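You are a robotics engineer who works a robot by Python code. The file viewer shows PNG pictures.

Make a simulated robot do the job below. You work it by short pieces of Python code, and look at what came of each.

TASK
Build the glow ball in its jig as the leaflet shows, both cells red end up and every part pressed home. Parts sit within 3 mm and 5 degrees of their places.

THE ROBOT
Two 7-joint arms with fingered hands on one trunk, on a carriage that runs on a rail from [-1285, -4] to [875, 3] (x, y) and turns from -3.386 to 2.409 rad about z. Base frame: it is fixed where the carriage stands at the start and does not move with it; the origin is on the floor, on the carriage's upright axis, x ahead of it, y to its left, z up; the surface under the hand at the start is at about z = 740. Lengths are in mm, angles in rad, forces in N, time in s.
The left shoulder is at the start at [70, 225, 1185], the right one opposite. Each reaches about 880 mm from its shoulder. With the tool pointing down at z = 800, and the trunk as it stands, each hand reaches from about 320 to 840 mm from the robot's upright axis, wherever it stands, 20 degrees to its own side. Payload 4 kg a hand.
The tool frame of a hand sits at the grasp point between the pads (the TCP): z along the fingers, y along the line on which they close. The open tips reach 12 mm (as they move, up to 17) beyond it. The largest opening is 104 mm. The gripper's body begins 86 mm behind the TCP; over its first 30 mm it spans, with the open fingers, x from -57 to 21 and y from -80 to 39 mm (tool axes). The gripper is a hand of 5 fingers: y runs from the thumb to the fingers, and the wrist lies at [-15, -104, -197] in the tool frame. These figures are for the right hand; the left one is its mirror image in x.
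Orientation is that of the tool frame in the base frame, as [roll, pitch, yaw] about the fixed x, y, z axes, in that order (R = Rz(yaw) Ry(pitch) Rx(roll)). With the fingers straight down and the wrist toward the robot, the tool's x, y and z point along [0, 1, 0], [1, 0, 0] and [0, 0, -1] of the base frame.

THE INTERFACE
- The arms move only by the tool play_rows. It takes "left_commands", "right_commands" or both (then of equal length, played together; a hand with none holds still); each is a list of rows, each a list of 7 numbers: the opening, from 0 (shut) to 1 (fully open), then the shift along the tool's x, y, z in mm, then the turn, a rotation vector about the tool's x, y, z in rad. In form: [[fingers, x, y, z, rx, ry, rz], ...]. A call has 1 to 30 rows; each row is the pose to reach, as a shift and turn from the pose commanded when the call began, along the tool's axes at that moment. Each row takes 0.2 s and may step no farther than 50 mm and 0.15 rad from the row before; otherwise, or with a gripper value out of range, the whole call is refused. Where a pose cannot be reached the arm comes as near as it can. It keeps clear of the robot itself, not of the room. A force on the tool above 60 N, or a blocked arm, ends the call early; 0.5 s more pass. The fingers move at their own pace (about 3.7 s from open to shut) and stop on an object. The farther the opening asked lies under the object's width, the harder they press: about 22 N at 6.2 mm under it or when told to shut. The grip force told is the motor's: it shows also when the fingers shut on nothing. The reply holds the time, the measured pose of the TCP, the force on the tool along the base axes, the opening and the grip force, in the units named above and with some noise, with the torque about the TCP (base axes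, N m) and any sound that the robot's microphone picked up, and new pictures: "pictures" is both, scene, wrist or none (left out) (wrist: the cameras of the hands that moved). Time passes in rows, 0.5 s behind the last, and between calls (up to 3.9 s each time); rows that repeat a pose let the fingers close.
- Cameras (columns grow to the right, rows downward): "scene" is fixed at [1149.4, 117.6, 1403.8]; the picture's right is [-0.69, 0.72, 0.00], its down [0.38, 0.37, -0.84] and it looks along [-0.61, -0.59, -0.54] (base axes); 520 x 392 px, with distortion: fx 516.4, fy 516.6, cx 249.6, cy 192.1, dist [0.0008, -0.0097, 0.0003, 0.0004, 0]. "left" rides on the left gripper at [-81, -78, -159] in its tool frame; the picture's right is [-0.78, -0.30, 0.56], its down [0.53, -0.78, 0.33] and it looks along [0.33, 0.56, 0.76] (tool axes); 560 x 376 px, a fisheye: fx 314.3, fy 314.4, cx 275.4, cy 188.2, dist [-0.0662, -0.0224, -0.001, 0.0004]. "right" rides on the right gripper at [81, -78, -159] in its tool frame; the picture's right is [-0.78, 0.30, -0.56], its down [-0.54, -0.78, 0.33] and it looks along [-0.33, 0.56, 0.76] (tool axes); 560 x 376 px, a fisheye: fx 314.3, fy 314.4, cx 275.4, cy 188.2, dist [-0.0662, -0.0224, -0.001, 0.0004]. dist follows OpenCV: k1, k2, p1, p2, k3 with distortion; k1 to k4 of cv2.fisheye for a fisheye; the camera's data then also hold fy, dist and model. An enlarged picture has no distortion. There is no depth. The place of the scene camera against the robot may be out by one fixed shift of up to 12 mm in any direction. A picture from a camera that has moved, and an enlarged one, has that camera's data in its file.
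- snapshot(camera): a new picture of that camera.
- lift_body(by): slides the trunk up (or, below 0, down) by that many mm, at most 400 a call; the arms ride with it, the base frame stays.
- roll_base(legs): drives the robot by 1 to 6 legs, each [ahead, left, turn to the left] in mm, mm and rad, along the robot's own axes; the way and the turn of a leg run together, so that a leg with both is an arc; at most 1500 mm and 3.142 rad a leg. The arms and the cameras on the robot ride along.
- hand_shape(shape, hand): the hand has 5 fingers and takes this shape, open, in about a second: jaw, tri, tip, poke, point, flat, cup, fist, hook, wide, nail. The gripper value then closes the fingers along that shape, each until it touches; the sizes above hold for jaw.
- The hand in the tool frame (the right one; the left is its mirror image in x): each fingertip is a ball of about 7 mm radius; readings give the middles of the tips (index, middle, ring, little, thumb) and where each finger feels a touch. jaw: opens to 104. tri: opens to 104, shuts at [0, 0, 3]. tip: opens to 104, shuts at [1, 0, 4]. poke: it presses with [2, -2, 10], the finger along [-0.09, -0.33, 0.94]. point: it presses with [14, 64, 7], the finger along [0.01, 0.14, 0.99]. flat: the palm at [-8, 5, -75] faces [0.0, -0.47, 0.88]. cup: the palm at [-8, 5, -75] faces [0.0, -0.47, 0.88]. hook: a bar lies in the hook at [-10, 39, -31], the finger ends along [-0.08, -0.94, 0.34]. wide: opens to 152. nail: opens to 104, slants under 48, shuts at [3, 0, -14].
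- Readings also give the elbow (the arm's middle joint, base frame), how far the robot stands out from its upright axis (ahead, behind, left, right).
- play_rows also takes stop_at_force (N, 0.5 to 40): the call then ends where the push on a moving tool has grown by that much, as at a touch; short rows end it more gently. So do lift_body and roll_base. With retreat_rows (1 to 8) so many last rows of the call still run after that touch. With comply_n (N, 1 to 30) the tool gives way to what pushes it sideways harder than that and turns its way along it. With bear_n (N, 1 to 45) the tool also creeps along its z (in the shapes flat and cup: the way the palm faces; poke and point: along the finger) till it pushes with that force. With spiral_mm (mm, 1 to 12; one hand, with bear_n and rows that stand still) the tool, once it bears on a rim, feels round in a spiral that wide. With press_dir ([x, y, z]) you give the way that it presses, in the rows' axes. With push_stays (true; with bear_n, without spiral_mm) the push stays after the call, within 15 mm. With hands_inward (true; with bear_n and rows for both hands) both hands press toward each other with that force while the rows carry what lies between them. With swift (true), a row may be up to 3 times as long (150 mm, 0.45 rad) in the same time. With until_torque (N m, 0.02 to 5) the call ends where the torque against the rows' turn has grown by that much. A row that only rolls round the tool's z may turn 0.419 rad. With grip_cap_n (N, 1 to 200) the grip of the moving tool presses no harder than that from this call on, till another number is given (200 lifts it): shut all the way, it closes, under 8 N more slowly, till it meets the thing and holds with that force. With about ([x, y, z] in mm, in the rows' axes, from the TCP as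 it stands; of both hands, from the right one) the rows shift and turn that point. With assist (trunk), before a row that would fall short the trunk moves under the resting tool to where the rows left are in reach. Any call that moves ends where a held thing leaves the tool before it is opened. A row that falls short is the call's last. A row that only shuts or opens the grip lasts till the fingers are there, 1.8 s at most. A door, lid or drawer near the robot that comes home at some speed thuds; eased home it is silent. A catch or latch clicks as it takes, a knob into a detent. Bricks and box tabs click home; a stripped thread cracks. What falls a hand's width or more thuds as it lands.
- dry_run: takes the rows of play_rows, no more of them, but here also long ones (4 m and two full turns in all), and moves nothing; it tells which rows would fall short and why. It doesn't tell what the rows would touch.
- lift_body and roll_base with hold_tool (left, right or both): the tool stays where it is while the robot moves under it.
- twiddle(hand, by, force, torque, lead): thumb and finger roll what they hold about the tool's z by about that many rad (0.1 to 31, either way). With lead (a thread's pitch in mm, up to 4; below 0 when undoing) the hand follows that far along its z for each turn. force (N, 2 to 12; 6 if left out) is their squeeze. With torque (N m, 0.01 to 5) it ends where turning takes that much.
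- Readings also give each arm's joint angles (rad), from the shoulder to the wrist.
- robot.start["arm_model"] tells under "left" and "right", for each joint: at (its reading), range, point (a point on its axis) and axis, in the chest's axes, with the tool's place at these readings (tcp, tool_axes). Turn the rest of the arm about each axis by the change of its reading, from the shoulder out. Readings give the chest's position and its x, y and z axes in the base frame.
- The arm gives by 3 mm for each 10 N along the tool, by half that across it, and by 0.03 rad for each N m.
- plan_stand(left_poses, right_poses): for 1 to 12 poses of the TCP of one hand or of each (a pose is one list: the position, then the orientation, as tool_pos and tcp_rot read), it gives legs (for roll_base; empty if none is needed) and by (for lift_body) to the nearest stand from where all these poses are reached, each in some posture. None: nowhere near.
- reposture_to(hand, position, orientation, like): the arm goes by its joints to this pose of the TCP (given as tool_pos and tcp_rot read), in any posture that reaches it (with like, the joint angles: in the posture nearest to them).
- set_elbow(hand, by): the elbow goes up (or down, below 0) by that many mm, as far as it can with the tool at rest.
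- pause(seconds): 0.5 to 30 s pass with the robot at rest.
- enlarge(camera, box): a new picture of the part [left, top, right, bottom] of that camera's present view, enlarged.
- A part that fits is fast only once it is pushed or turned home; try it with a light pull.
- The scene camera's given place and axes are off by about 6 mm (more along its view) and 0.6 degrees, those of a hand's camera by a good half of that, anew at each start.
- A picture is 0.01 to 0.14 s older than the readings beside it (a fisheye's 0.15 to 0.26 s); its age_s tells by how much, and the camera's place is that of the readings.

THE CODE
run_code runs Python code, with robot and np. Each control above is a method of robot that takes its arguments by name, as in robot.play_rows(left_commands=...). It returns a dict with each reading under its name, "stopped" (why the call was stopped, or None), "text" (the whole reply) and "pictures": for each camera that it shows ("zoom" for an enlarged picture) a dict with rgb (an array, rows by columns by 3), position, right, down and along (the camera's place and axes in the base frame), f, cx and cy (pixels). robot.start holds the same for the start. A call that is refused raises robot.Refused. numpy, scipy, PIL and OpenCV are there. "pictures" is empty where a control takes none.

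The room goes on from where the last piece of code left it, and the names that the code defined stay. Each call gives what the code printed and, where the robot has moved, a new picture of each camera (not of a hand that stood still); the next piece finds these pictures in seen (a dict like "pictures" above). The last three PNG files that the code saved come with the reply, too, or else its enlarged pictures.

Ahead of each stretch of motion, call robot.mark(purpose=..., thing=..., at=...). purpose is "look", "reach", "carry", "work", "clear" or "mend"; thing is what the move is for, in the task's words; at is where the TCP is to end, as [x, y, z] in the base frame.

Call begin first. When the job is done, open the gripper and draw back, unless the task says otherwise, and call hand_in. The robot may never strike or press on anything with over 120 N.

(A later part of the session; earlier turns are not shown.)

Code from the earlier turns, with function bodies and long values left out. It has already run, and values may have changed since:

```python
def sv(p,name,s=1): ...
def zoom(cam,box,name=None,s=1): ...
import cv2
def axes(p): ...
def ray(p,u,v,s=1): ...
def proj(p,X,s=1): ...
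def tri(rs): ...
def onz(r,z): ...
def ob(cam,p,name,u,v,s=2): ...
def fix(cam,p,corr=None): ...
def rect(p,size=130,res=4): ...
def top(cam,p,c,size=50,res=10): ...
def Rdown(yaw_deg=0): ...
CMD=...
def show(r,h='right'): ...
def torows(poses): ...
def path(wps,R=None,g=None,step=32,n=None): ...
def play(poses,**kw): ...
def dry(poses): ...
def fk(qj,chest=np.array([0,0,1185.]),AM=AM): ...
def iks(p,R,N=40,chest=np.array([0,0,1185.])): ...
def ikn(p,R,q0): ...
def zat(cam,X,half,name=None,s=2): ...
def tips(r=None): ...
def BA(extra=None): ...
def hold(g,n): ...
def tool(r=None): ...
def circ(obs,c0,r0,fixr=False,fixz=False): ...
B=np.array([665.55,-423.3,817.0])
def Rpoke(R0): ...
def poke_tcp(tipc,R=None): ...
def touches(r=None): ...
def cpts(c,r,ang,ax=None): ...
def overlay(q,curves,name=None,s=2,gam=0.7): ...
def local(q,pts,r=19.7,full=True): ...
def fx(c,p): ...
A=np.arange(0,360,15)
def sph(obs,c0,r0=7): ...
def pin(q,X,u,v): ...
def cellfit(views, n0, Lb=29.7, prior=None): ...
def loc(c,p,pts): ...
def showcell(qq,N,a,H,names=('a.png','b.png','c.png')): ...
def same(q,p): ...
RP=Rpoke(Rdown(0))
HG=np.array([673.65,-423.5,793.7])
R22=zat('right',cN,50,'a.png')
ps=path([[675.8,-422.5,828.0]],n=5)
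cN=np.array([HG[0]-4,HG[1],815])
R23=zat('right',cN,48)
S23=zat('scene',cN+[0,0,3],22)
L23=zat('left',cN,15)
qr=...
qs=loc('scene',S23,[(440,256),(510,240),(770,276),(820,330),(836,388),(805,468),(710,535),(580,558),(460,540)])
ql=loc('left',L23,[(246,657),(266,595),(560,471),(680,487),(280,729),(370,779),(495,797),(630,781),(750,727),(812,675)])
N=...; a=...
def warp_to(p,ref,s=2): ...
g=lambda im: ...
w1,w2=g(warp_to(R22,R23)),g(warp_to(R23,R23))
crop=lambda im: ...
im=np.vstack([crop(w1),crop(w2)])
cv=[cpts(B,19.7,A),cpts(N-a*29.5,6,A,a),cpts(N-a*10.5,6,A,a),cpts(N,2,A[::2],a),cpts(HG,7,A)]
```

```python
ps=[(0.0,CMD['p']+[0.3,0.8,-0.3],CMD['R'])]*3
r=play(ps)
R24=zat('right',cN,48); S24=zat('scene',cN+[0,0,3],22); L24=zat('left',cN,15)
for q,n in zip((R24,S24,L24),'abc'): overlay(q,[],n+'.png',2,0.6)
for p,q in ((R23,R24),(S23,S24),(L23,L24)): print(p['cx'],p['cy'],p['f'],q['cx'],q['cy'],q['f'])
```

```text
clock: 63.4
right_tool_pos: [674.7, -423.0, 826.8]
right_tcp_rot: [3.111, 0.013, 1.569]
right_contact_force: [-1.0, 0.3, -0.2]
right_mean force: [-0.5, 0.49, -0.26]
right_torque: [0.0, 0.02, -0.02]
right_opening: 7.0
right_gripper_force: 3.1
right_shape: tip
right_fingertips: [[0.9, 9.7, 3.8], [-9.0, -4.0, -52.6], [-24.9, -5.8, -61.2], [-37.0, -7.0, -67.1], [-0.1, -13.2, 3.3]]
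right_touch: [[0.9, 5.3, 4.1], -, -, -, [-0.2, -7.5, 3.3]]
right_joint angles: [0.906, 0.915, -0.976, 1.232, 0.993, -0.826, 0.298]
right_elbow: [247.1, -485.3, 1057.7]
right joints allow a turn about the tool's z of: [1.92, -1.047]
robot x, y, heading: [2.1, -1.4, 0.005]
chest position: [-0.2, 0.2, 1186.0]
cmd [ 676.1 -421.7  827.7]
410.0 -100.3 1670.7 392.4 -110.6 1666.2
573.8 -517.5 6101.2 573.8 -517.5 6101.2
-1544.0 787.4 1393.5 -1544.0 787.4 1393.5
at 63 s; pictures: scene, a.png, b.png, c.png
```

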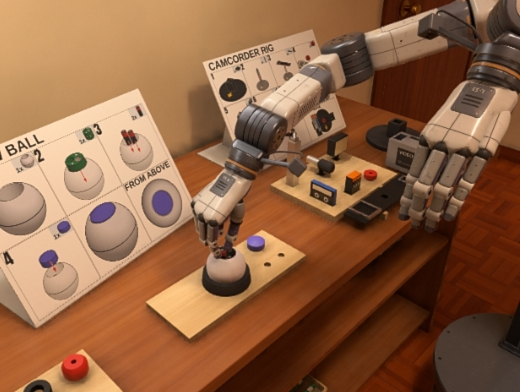

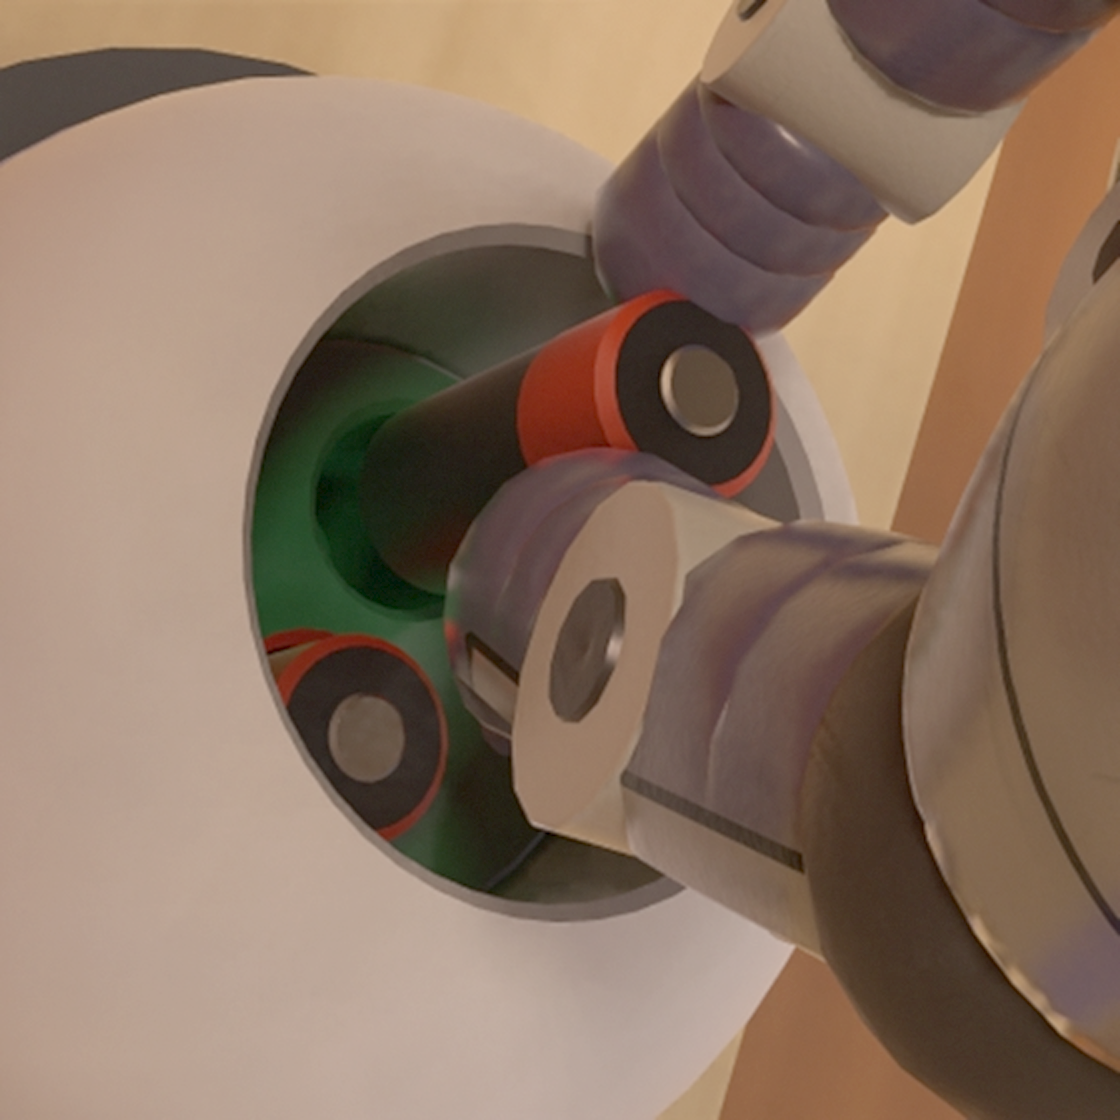

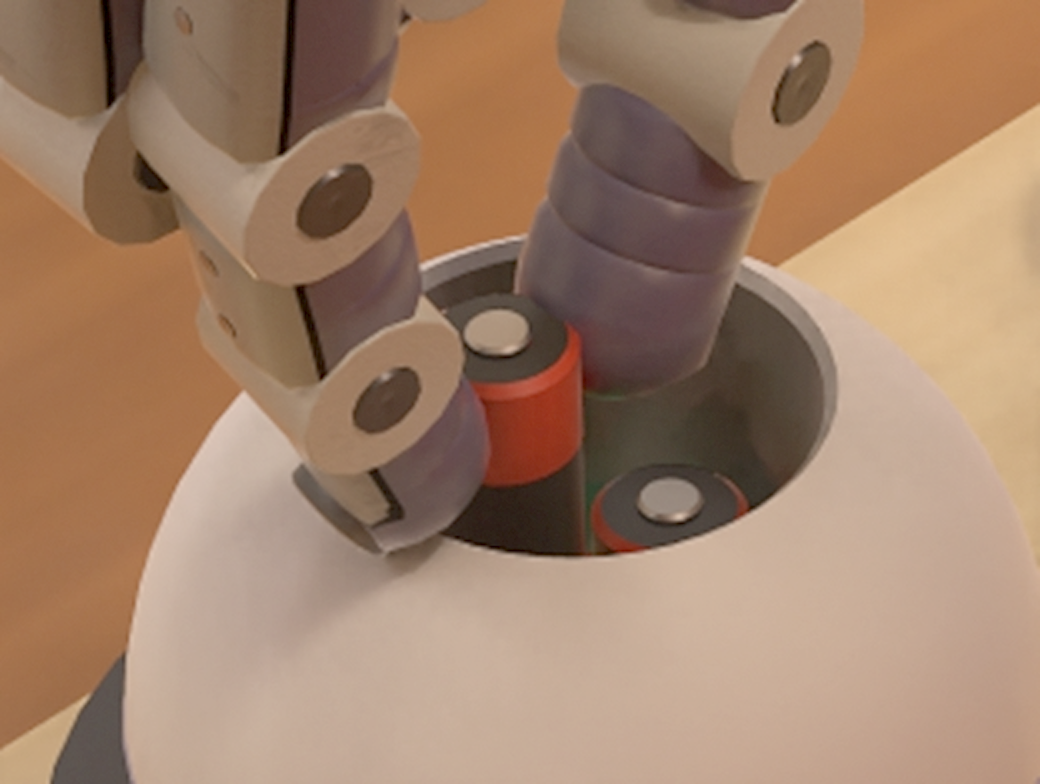

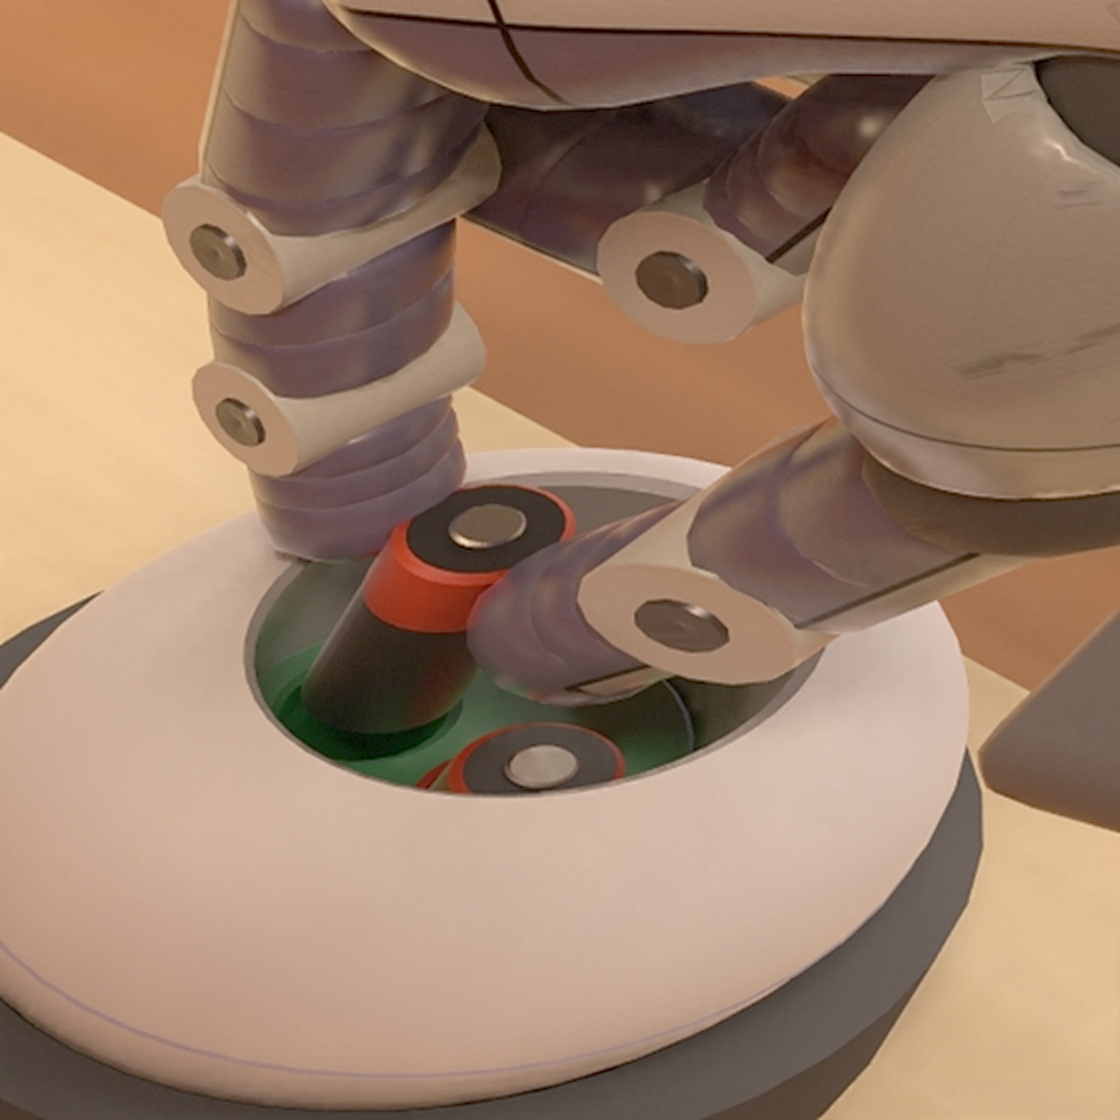

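```python
qr=loc('right',R24,[(243,545),(260,430),(318,320),(405,249),(515,223),(585,232),(266,675),(335,798),(445,894),(565,921),(665,900),(820,500)])
qs=same(qs,S24); ql=same(ql,L24)
N,a=cellfit([(qr,(703,389),[(360,488),(368,444),(373,541),(405,578),(435,592)],[(415,399),(475,373),(545,342),(615,310)],[(518,413),(527,368),(526,460)]),
 (qs,(497,330),[],[(581,370),(582,440),(585,540)],[(509,484),(544,477),(571,460)]),
 (ql,(489,523),[(302,699),(324,726),(371,736),(414,731),(446,713)],[(317,664),(350,612),(386,549),(461,694),(474,671)],[(364,594),(385,623),(426,634),(463,631)])],cN+[0,0,13])
print('hole',HG, 'nub1',tri([ray(qr,369,737,2),ray(qs,671,498,2),ray(ql,543,764,2)]))
cv=[cpts(B,19.7,A),cpts(N-a*29.7,6,A,a),cpts(HG,7,A)]
overlay(qr,cv,'a.png',2,0.5);
```

```text
right [-0.95 -0.16  0.2 ] 0.19
nub [ 673.97 -423.03  828.12] tilt deg [0.82 0.44] L [29.74 10.39] bottom [ 673.54 -423.26  797.93] maxres 0.35
hole [ 673.65 -423.5   793.7 ] nub1 (array([ 656.8, -423.2,  801.5]), [0.1, 0.1, 0.1])
at 63 s; pictures: a.png
```

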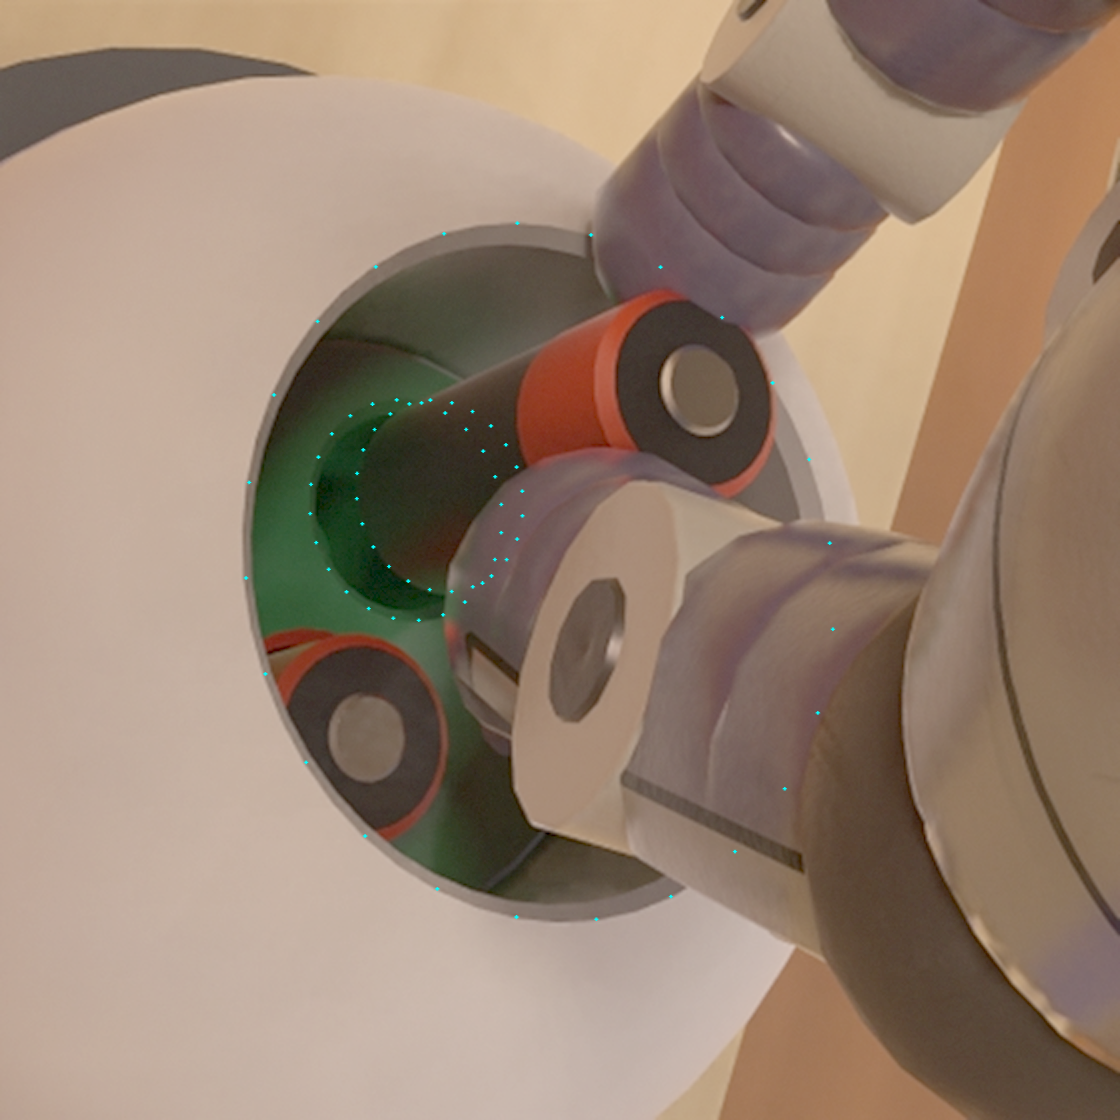

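```python
robot.mark(purpose='clear',thing='second cell',at=[673,-426,847])
r=play(hold(0.16,1))
R25=zat('right',cN,48); S25=zat('scene',cN+[0,0,3],22); L25=zat('left',cN,15)
for q,n in zip((R25,S25,L25),'abc'): overlay(q,[],n+'.png',1.5,0.55)
```

```text
clock: 64.8
right_tool_pos: [674.7, -422.9, 826.8]
right_tcp_rot: [3.111, 0.013, 1.569]
right_contact_force: [0.8, -0.7, 0.6]
right_mean force: [0.06, -0.08, -0.25]
right_torque: [0.0, 0.02, 0.01]
right_opening: 15.7
right_gripper_force: 0.1
right_shape: tip
right_fingertips: [[-0.6, 15.3, 4.2], [-9.1, -4.2, -48.2], [-25.5, -6.9, -56.2], [-35.7, -8.2, -63.6], [0.6, -16.2, 3.7]]
right_joint angles: [0.906, 0.915, -0.976, 1.232, 0.993, -0.826, 0.298]
right_elbow: [247.1, -485.3, 1057.7]
right joints allow a turn about the tool's z of: [1.92, -1.047]
robot x, y, heading: [2.1, -1.4, 0.005]
chest position: [-0.2, 0.2, 1186.0]
cmd [ 676.1 -421.7  827.7]
at 65 s; pictures: scene, right, a.png, b.png, c.png
```

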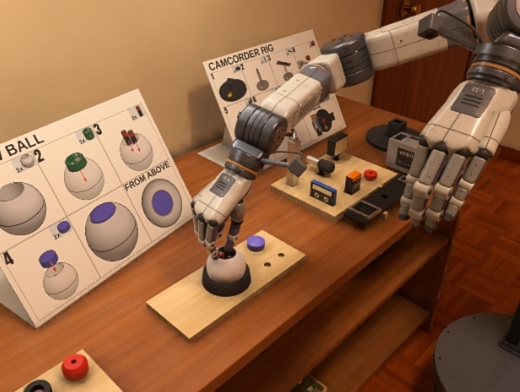

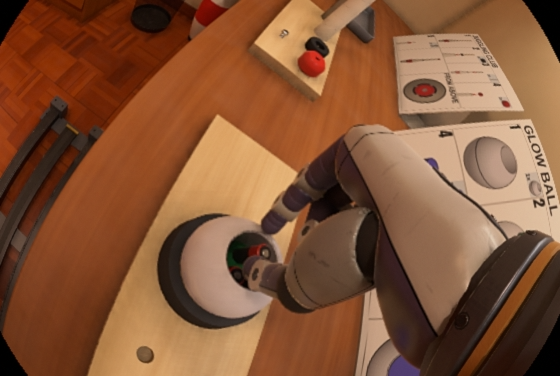

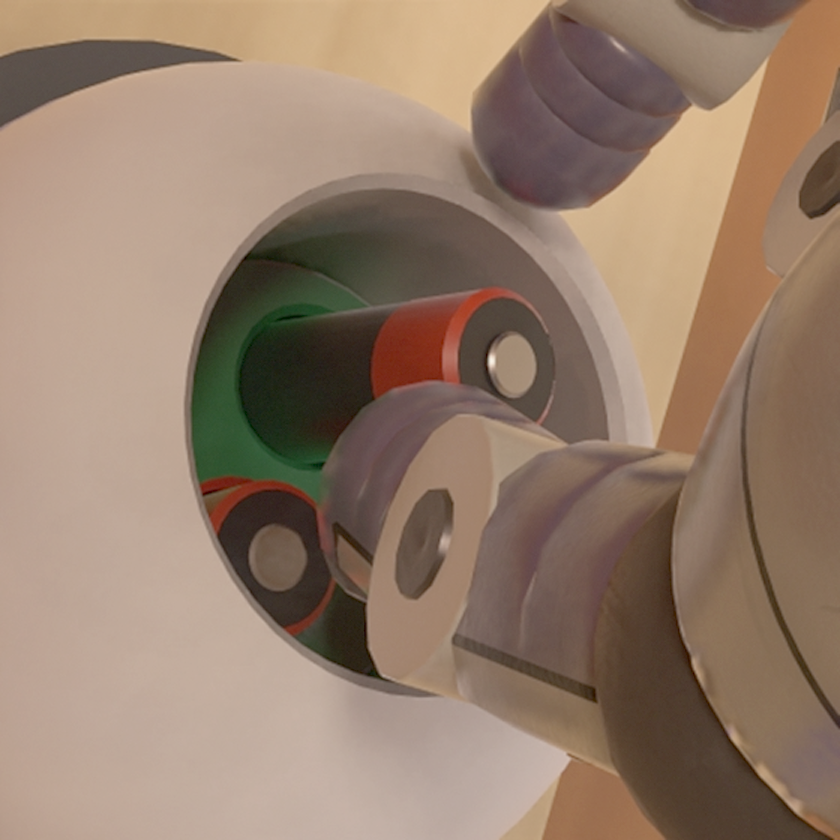

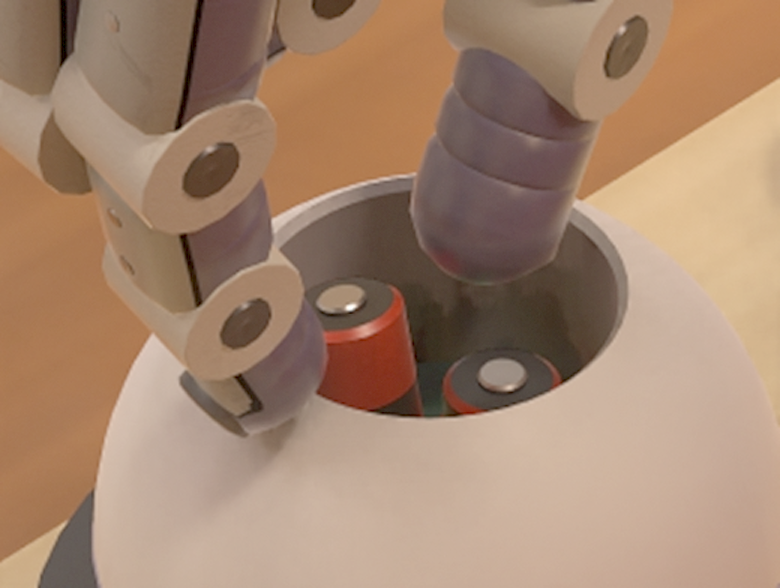

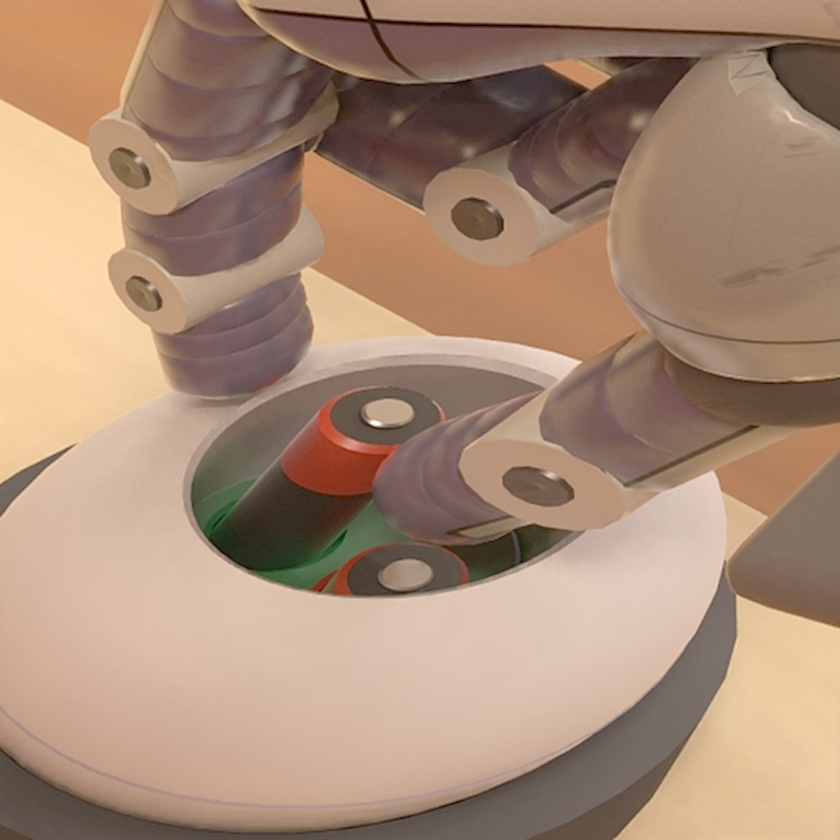

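```python
qr,qs,ql=same(qr,R25),same(qs,S25),same(ql,L25)
k=lambda pts:[((u+.5)*2/1.5-.5,(v+.5)*2/1.5-.5) for u,v in pts]
print(tri([ray(qr,515,364,1.5),ray(qs,341,297,1.5),ray(ql,389,412,1.5)]))
N,a=cellfit([(qr,k([(515,364)])[0],[],k([(290,320),(350,311),(420,300),(480,290)]),k([(371,375),(380,330)])),
 (qs,k([(341,297)])[0],[],k([(407,320),(414,365),(421,405)]),k([(375,408),(400,395)])),
 (ql,k([(389,412)])[0],[],k([(230,513),(270,467),(315,417),(325,545),(360,510)]),k([(281,465),(300,487),(335,495),(365,492)]))],cN+[0,0,8])
cv=[cpts(B,19.7,A),cpts(N-a*29.7,6,A,a),cpts(N-a*2,6,A,a),cpts(HG,7,A)]
overlay(qr,cv,'a.png',2,0.5); print(tips()[[0,4]])
```

```text
(array([ 673.4, -429.1,  817.9]), [0.3, 0.2, 0.2])
nub [ 673.33 -428.98  818.03] tilt deg [ -1.33 -10.71] L [29.7  10.31] bottom [ 674.02 -423.43  788.35] maxres 0.47
[[ 690.12 -423.58  823.08]
 [ 658.62 -422.33  822.6 ]]
at 65 s; pictures: a.png
```

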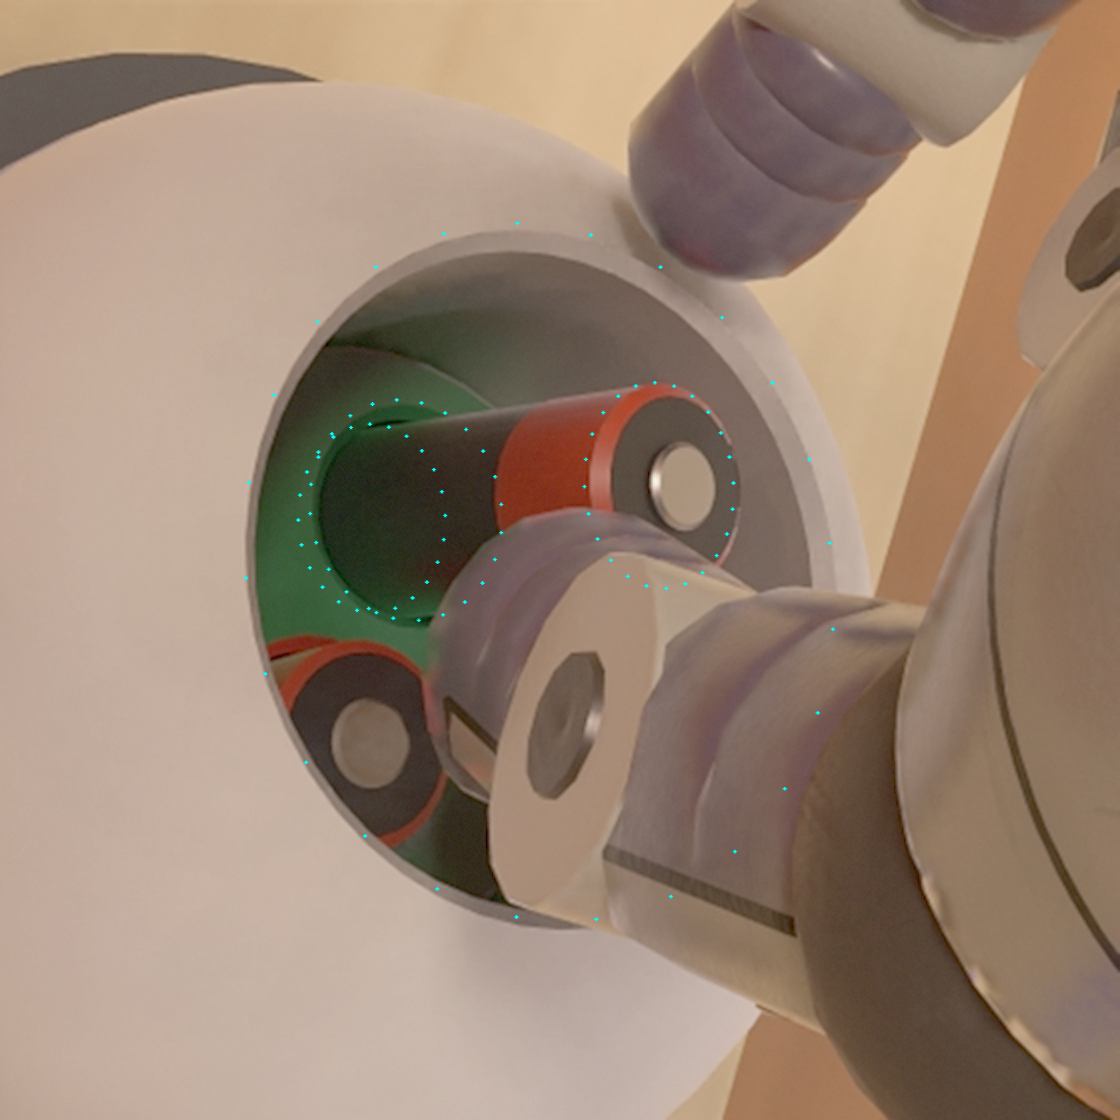

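```python
PT=np.array([2.0,0.5,3.0])
r=play(path([CMD['p']+[0,0,12],poke_tcp([673.6,-429.5,846])],R=RP,n=6))
robot.mark(purpose='work',thing='second cell (right it and press home)',at=poke_tcp([HG[0],HG[1],807]).tolist())
r=robot.hand_shape(shape='poke',hand='right'); CMD['g']=0.0
ps=path([poke_tcp([673.6,-429.5,826.5])],n=4)
r=play(ps+ps[-1:])
print(tips()[0])
S26=zat('scene',cN+[0,0,3],22);R26=zat('right',cN,55); L26=zat('left',cN,15)
for q,n in zip((R26,S26,L26),'abc'): overlay(q,[],n+'.png',2,0.6)
```

```text
clock: 66.5
right_tool_pos: [670.3, -431.8, 849.4]
right_tcp_rot: [2.804, -0.092, 1.587]
right_contact_force: [0.3, 0.7, 0.5]
right_torque: [0.01, -0.01, 0.03]
right_opening: 15.7
right_gripper_force: 0.0
right_shape: tip
right_fingertips: [[-0.6, 15.3, 4.2], [-9.1, -3.6, -46.9], [-25.5, -6.9, -56.2], [-35.3, -8.2, -62.5], [0.6, -16.2, 3.7]]
right_joint angles: [0.73, 1.07, -0.913, 1.396, 0.92, -0.435, 0.471]
right_elbow: [196.2, -516.3, 1062.0]
right joints allow a turn about the tool's z of: [2.793, 0.0]
robot x, y, heading: [2.1, -1.4, 0.005]
chest position: [-0.1, 0.2, 1185.2]
cmd [ 672.17 -431.75  848.47]
clock: 69.3
right_tool_pos: [671.4, -431.3, 829.2]
right_tcp_rot: [2.804, -0.09, 1.589]
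right_contact_force: [-1.0, 0.1, 0.4]
right_torque: [0.01, -0.02, 0.04]
right_opening: 0.1
right_gripper_force: 0.0
right_shape: poke
right_fingertips: [[2.1, 1.3, 3.2], [-8.9, -4.3, -47.1], [-24.4, -6.5, -55.2], [-36.6, -8.1, -62.7], [6.5, -3.0, -40.8]]
right_joint angles: [0.709, 1.044, -0.92, 1.354, 0.911, -0.396, 0.459]
right_elbow: [201.2, -510.6, 1054.2]
right joints allow a turn about the tool's z of: [2.793, 0.0]
robot x, y, heading: [2.1, -1.4, 0.005]
chest position: [-0.1, 0.2, 1185.2]
cmd [ 672.17 -431.75  828.97]
[ 673.64 -428.93  826.81]
at 69 s; pictures: scene, right, a.png, b.png, c.png
```

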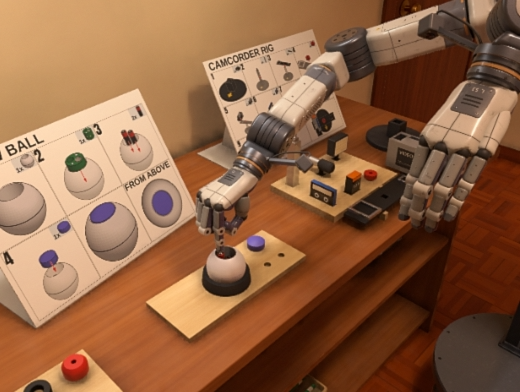

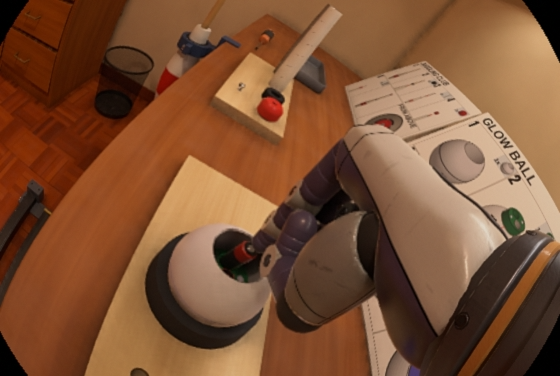

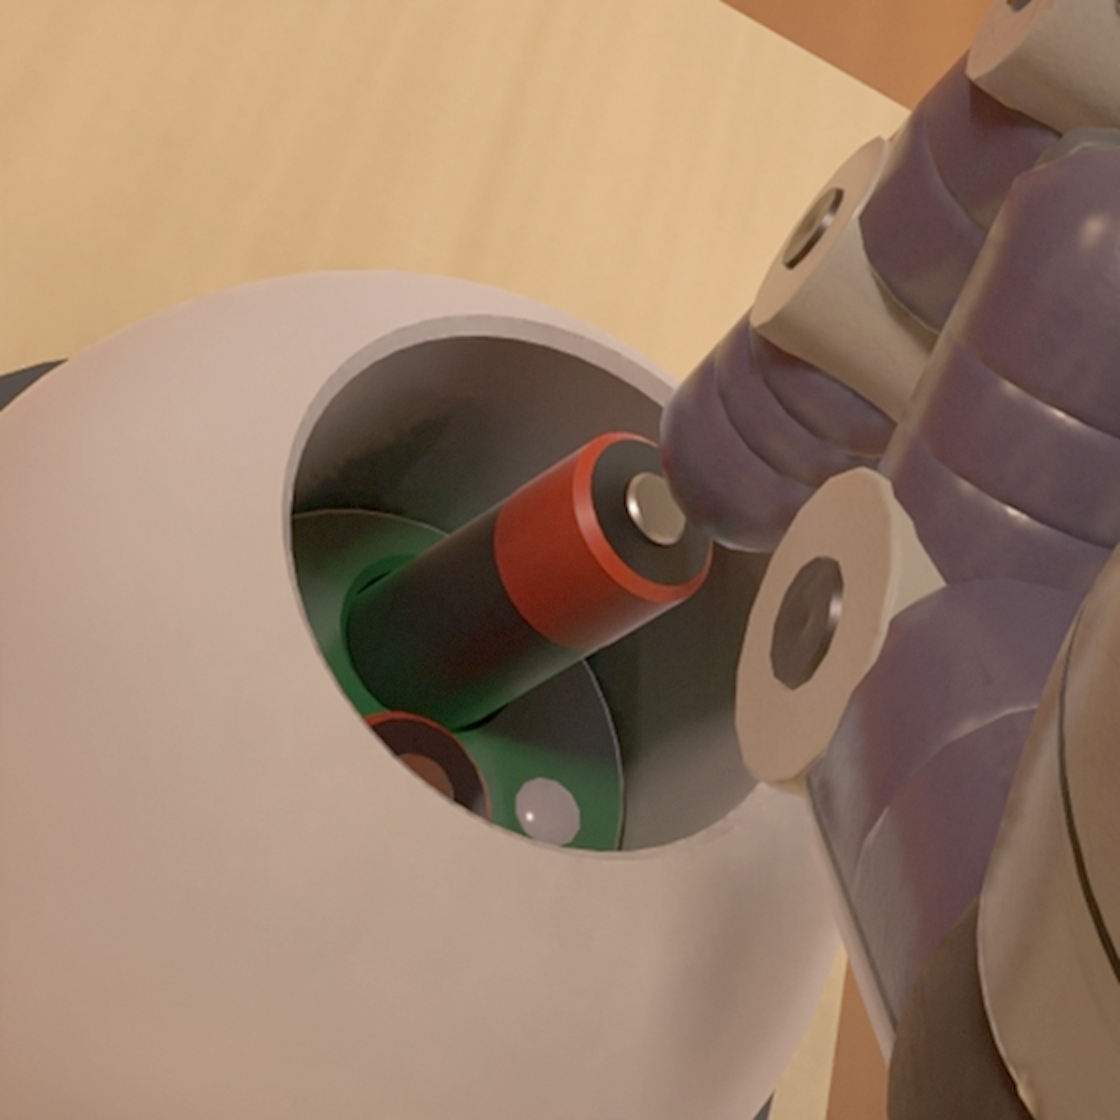

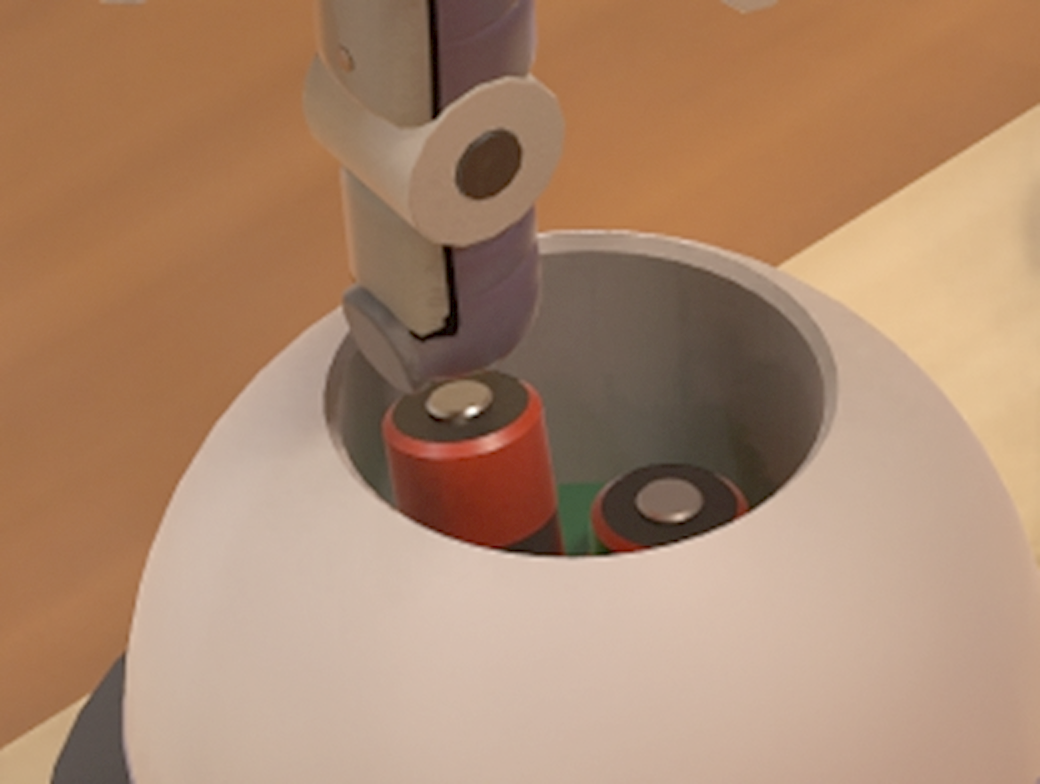

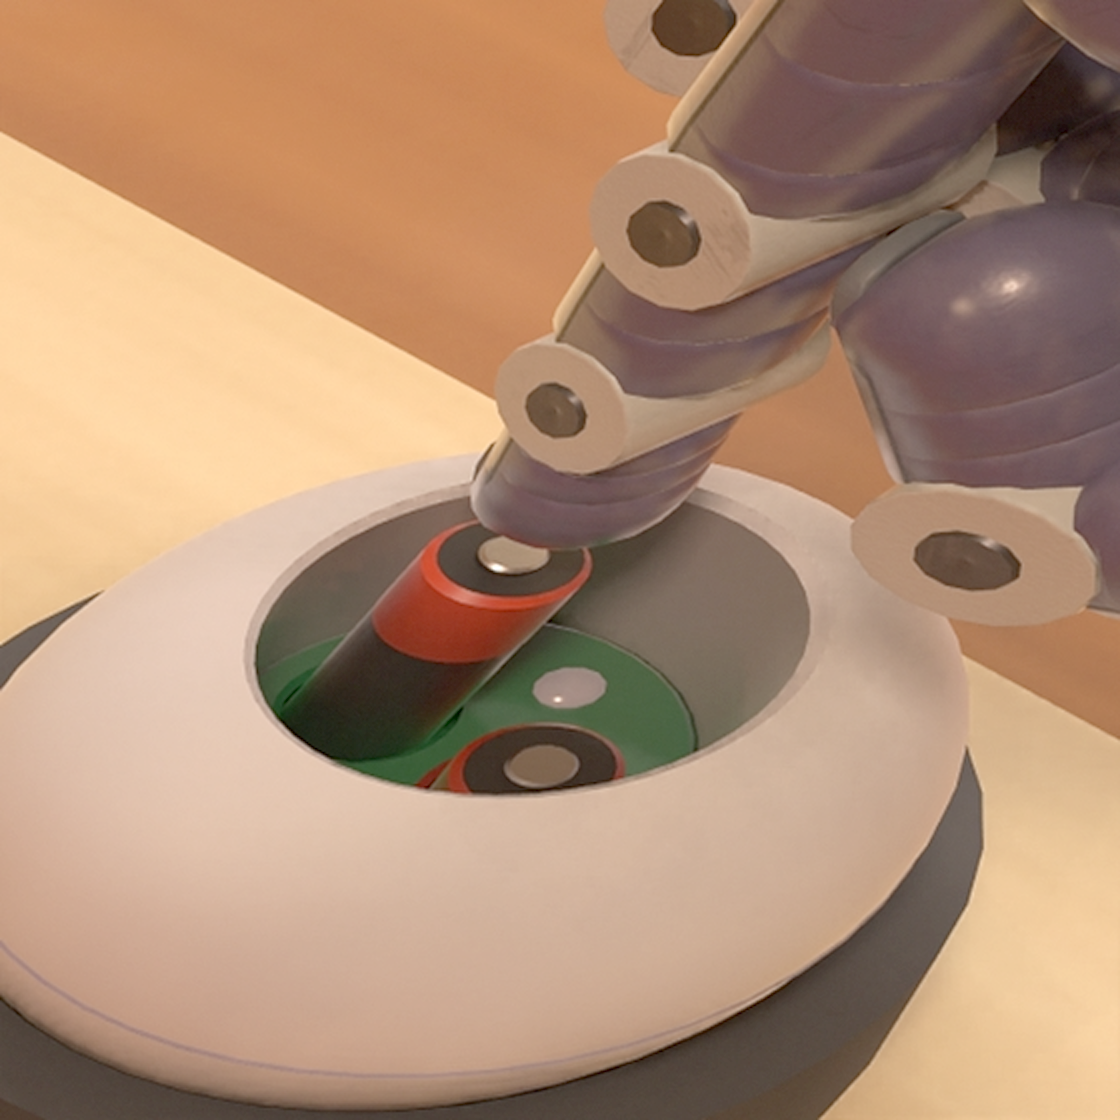

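```python
robot.mark(purpose='mend',thing='second cell (right it in its hole)',at=(CMD['p']+[-0.5,5.8,-7]).tolist())
p=CMD['p'].copy()
D=[(-0.5,-0.3,-1.8),(-0.7,0,-3.3),(-0.7,1.2,-4.0),(-0.6,2.6,-4.6),(-0.5,4.0,-5.3),(-0.4,5.2,-6.1),(-0.3,5.9,-7)]
r=play([(0,p+d,RP) for d in D],stop_at_force=5)
print(tips()[0],touches())
S27=zat('scene',cN+[0,0,3],22);R27=zat('right',cN,55); L27=zat('left',cN,15)
for q,n in zip((R27,S27,L27),'abc'): overlay(q,[],n+'.png',2,0.6)
```

```text
clock: 71.3
right_tool_pos: [670.5, -425.4, 822.7]
right_tcp_rot: [2.804, -0.092, 1.587]
right_contact_force: [-1.2, 0.2, 1.1]
right_torque: [0.0, -0.04, 0.02]
right_opening: 0.1
right_gripper_force: 0.1
right_shape: poke
right_fingertips: [[2.0, 4.5, 4.2], [-8.9, -4.3, -47.1], [-24.4, -6.5, -55.2], [-36.6, -8.1, -62.7], [6.5, -3.0, -40.8]]
right_touch: [[0.7, 2.6, 9.3], -, -, -, -]
right_joint angles: [0.688, 1.028, -0.908, 1.358, 0.869, -0.396, 0.489]
right_elbow: [199.0, -509.8, 1043.3]
right joints allow a turn about the tool's z of: [2.793, 0.0]
robot x, y, heading: [2.1, -1.4, 0.005]
chest position: [-0.4, 0.3, 1185.2]
cmd [ 671.87 -425.85  821.97]
[ 676.1  -423.09  820.42] [array([ 676.01, -423.89,  814.88])]
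at 71 s; pictures: scene, right, a.png, b.png, c.png
```

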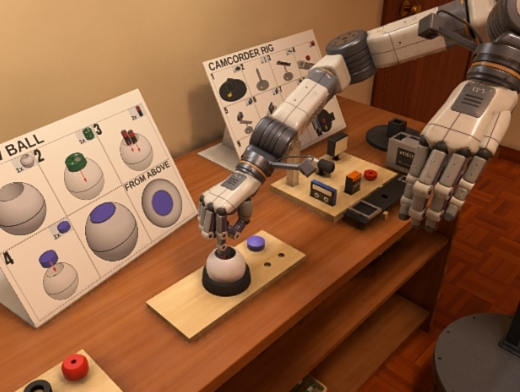

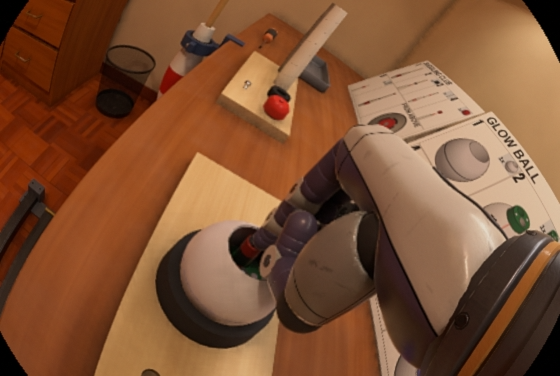

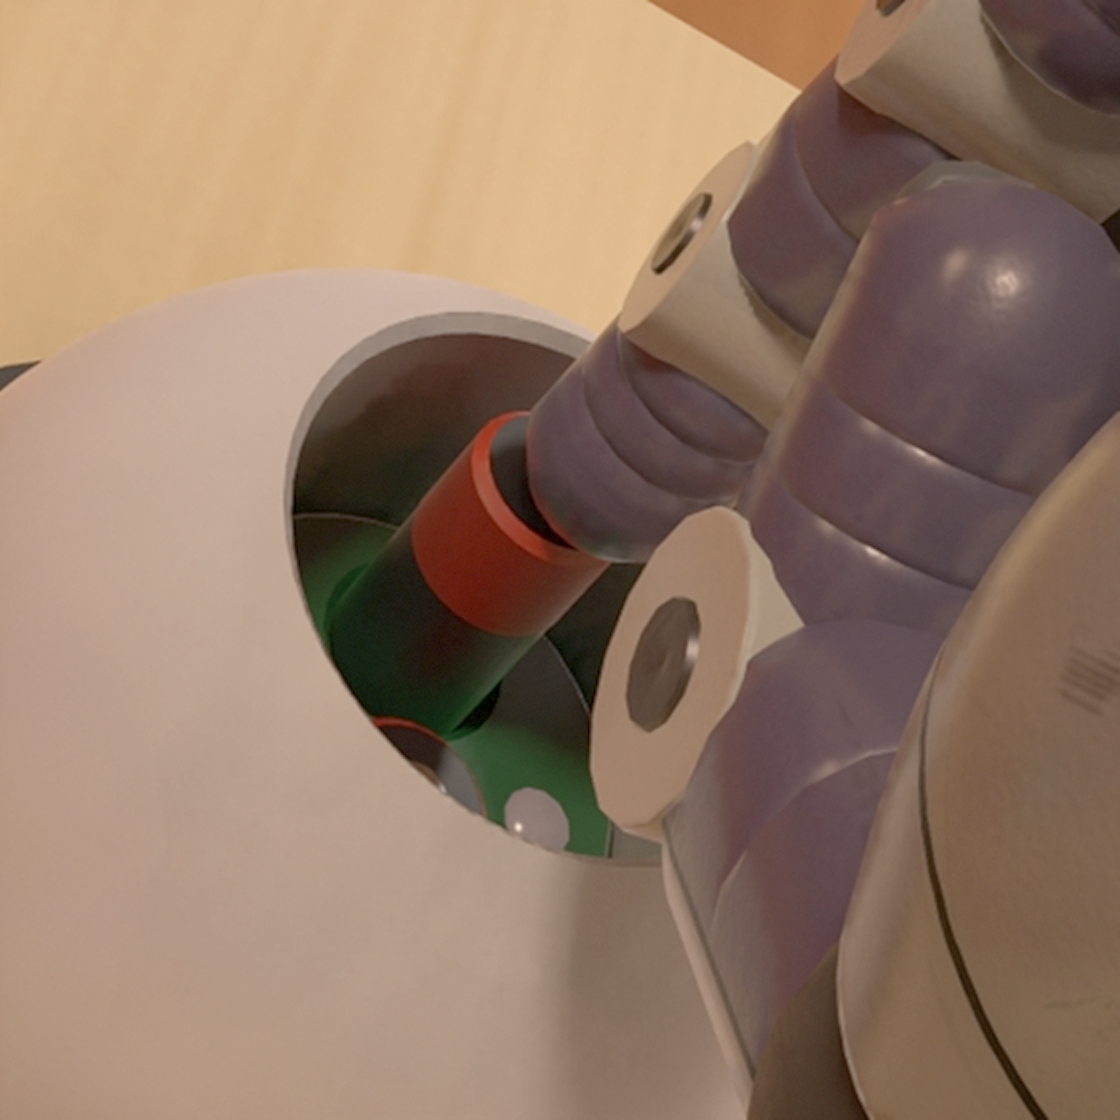

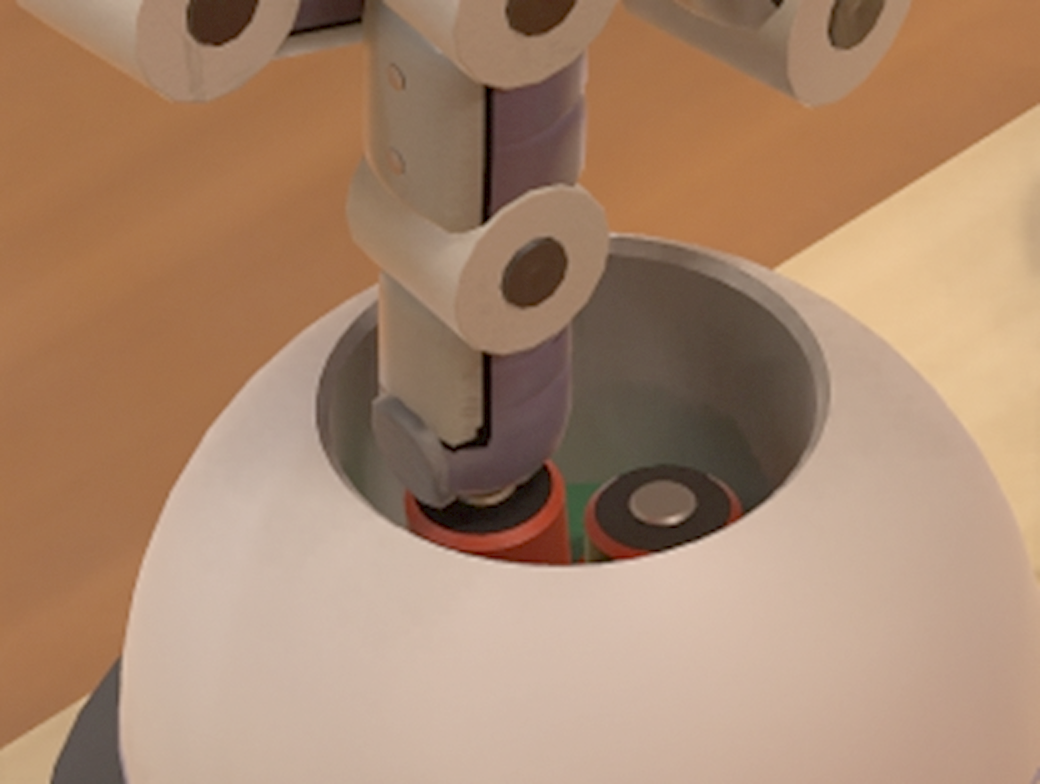

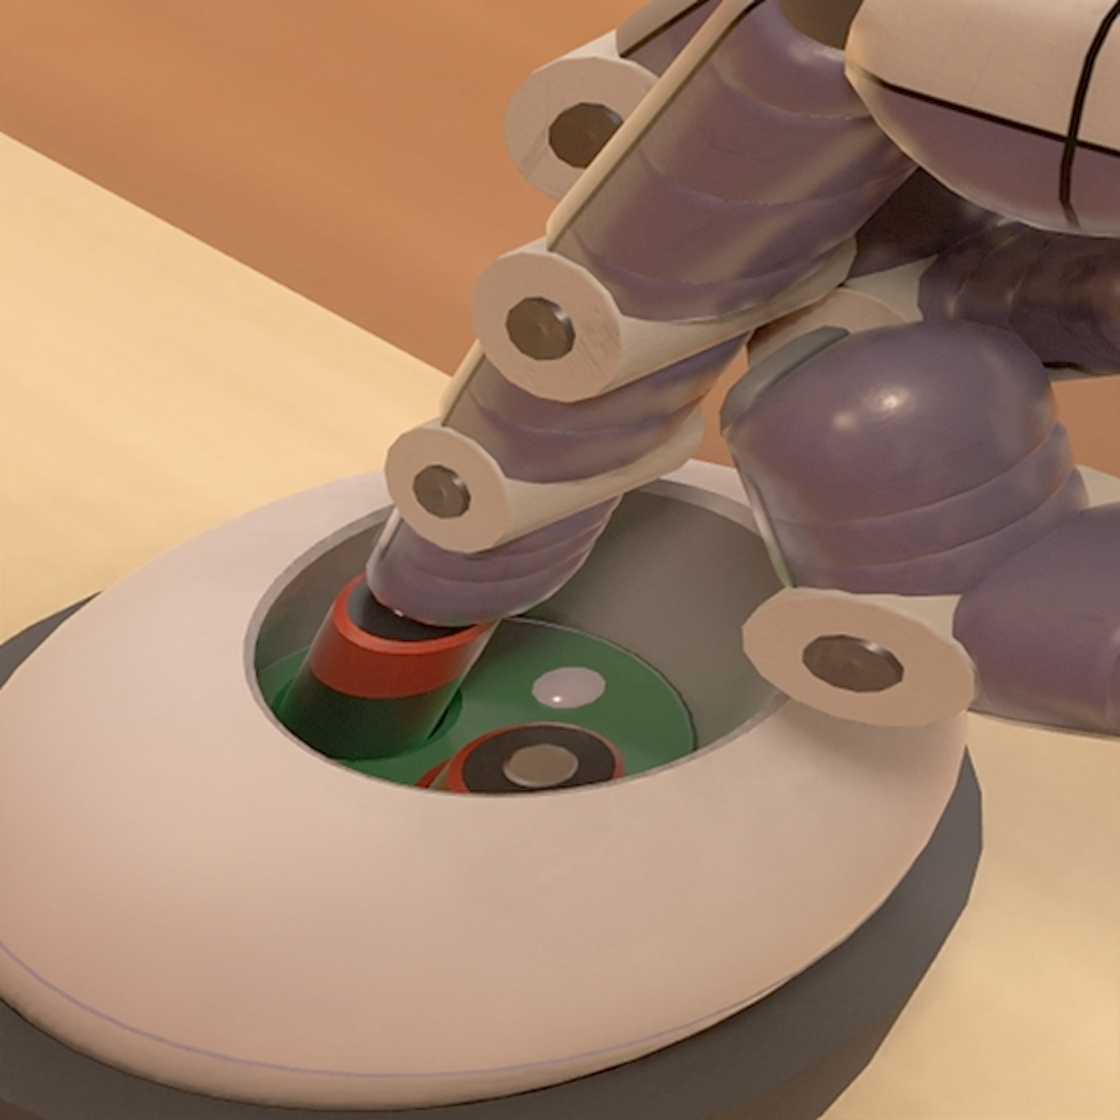

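```python
qr=loc('right',R27,[(284,495),(300,415),(350,350),(410,321),(470,312),(530,317),(585,338),(298,590),(345,688),(430,783),(530,845),(640,866)])
ql=same(ql,L27); qs=same(qs,S27)
N,a=cellfit([(qr,None,[],[(375,565),(410,515),(450,467),(480,432),(470,713),(520,660),(570,607),(603,572)],[(411,535),(425,580),(465,620),(505,636),(540,633)]),
 (ql,None,[],[(293,695),(312,650),(335,600),(440,718),(462,680),(490,632)],[(309,662),(330,688),(372,698),(415,694),(450,680)])],np.array([674,-423,815.]))
print(circ([(qs,[(316,408),(335,340),(345,480),(440,547),(565,567),(700,545),(800,477),(831,395),(812,335),(760,278),(680,244)])],B,19.7,True,True),B)
```

```text
right [1.04 0.21 0.75] 0.18
nub [ 675.29 -422.93  814.61] tilt deg [3.02 2.46] L [29.7 10.3] bottom [ 673.7  -424.22  784.48] maxres 0.27
(array([ 666.43, -422.9 ,  817.  ,   19.7 ]), np.float64(0.52)) [ 665.55 -423.3   817.  ]
at 71 s; pictures: none, as the robot has not moved
```

```python
p=CMD['p'].copy()
robot.mark(purpose='work',thing='second cell (press home)',at=(p+[-1.8,-0.6,-14]).tolist())
ps=[(0,p+[-1.0,-0.4,-0.7],RP),(0,p+[-1.8,-0.6,-2],RP)]+[(0,p+[-1.8,-0.6,-d],RP) for d in (4,6,8,10,12,14,16,18)]
r=play(ps,stop_at_force=10)
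print(tips()[0],touches())
S28=zat('scene',cN+[0,0,3],22);R28=zat('right',cN,55); L28=zat('left',cN,15)
for q,n in zip((R28,S28,L28),'abc'): overlay(q,[],n+'.png',2 if n=='b' else 1.2,0.6)
```

```text
clock: 73.9
right_tool_pos: [669.8, -426.9, 807.3]
right_tcp_rot: [2.798, -0.09, 1.587]
right_contact_force: [0.8, -0.4, 5.7]
right_torque: [0.01, -0.02, -0.02]
right_opening: 0.1
right_gripper_force: 0.0
right_shape: poke
right_fingertips: [[2.4, 1.2, 3.3], [-8.9, -4.3, -47.1], [-24.4, -6.5, -55.2], [-36.6, -8.1, -62.7], [6.5, -3.0, -40.8]]
right_touch: [[1.2, 1.7, 9.1], -, -, -, -]
right_joint angles: [0.668, 1.011, -0.906, 1.33, 0.855, -0.361, 0.487]
right_elbow: [200.1, -506.6, 1038.9]
right joints allow a turn about the tool's z of: [2.618, 0.0]
robot x, y, heading: [2.1, -1.4, 0.005]
chest position: [-1.7, 0.5, 1185.1]
heard: snap
cmd [ 670.07 -426.45  803.97]
[ 672.   -424.23  804.82] [array([ 674.43, -424.91,  799.44])]
at 74 s; pictures: scene, right, a.png, b.png, c.png
```

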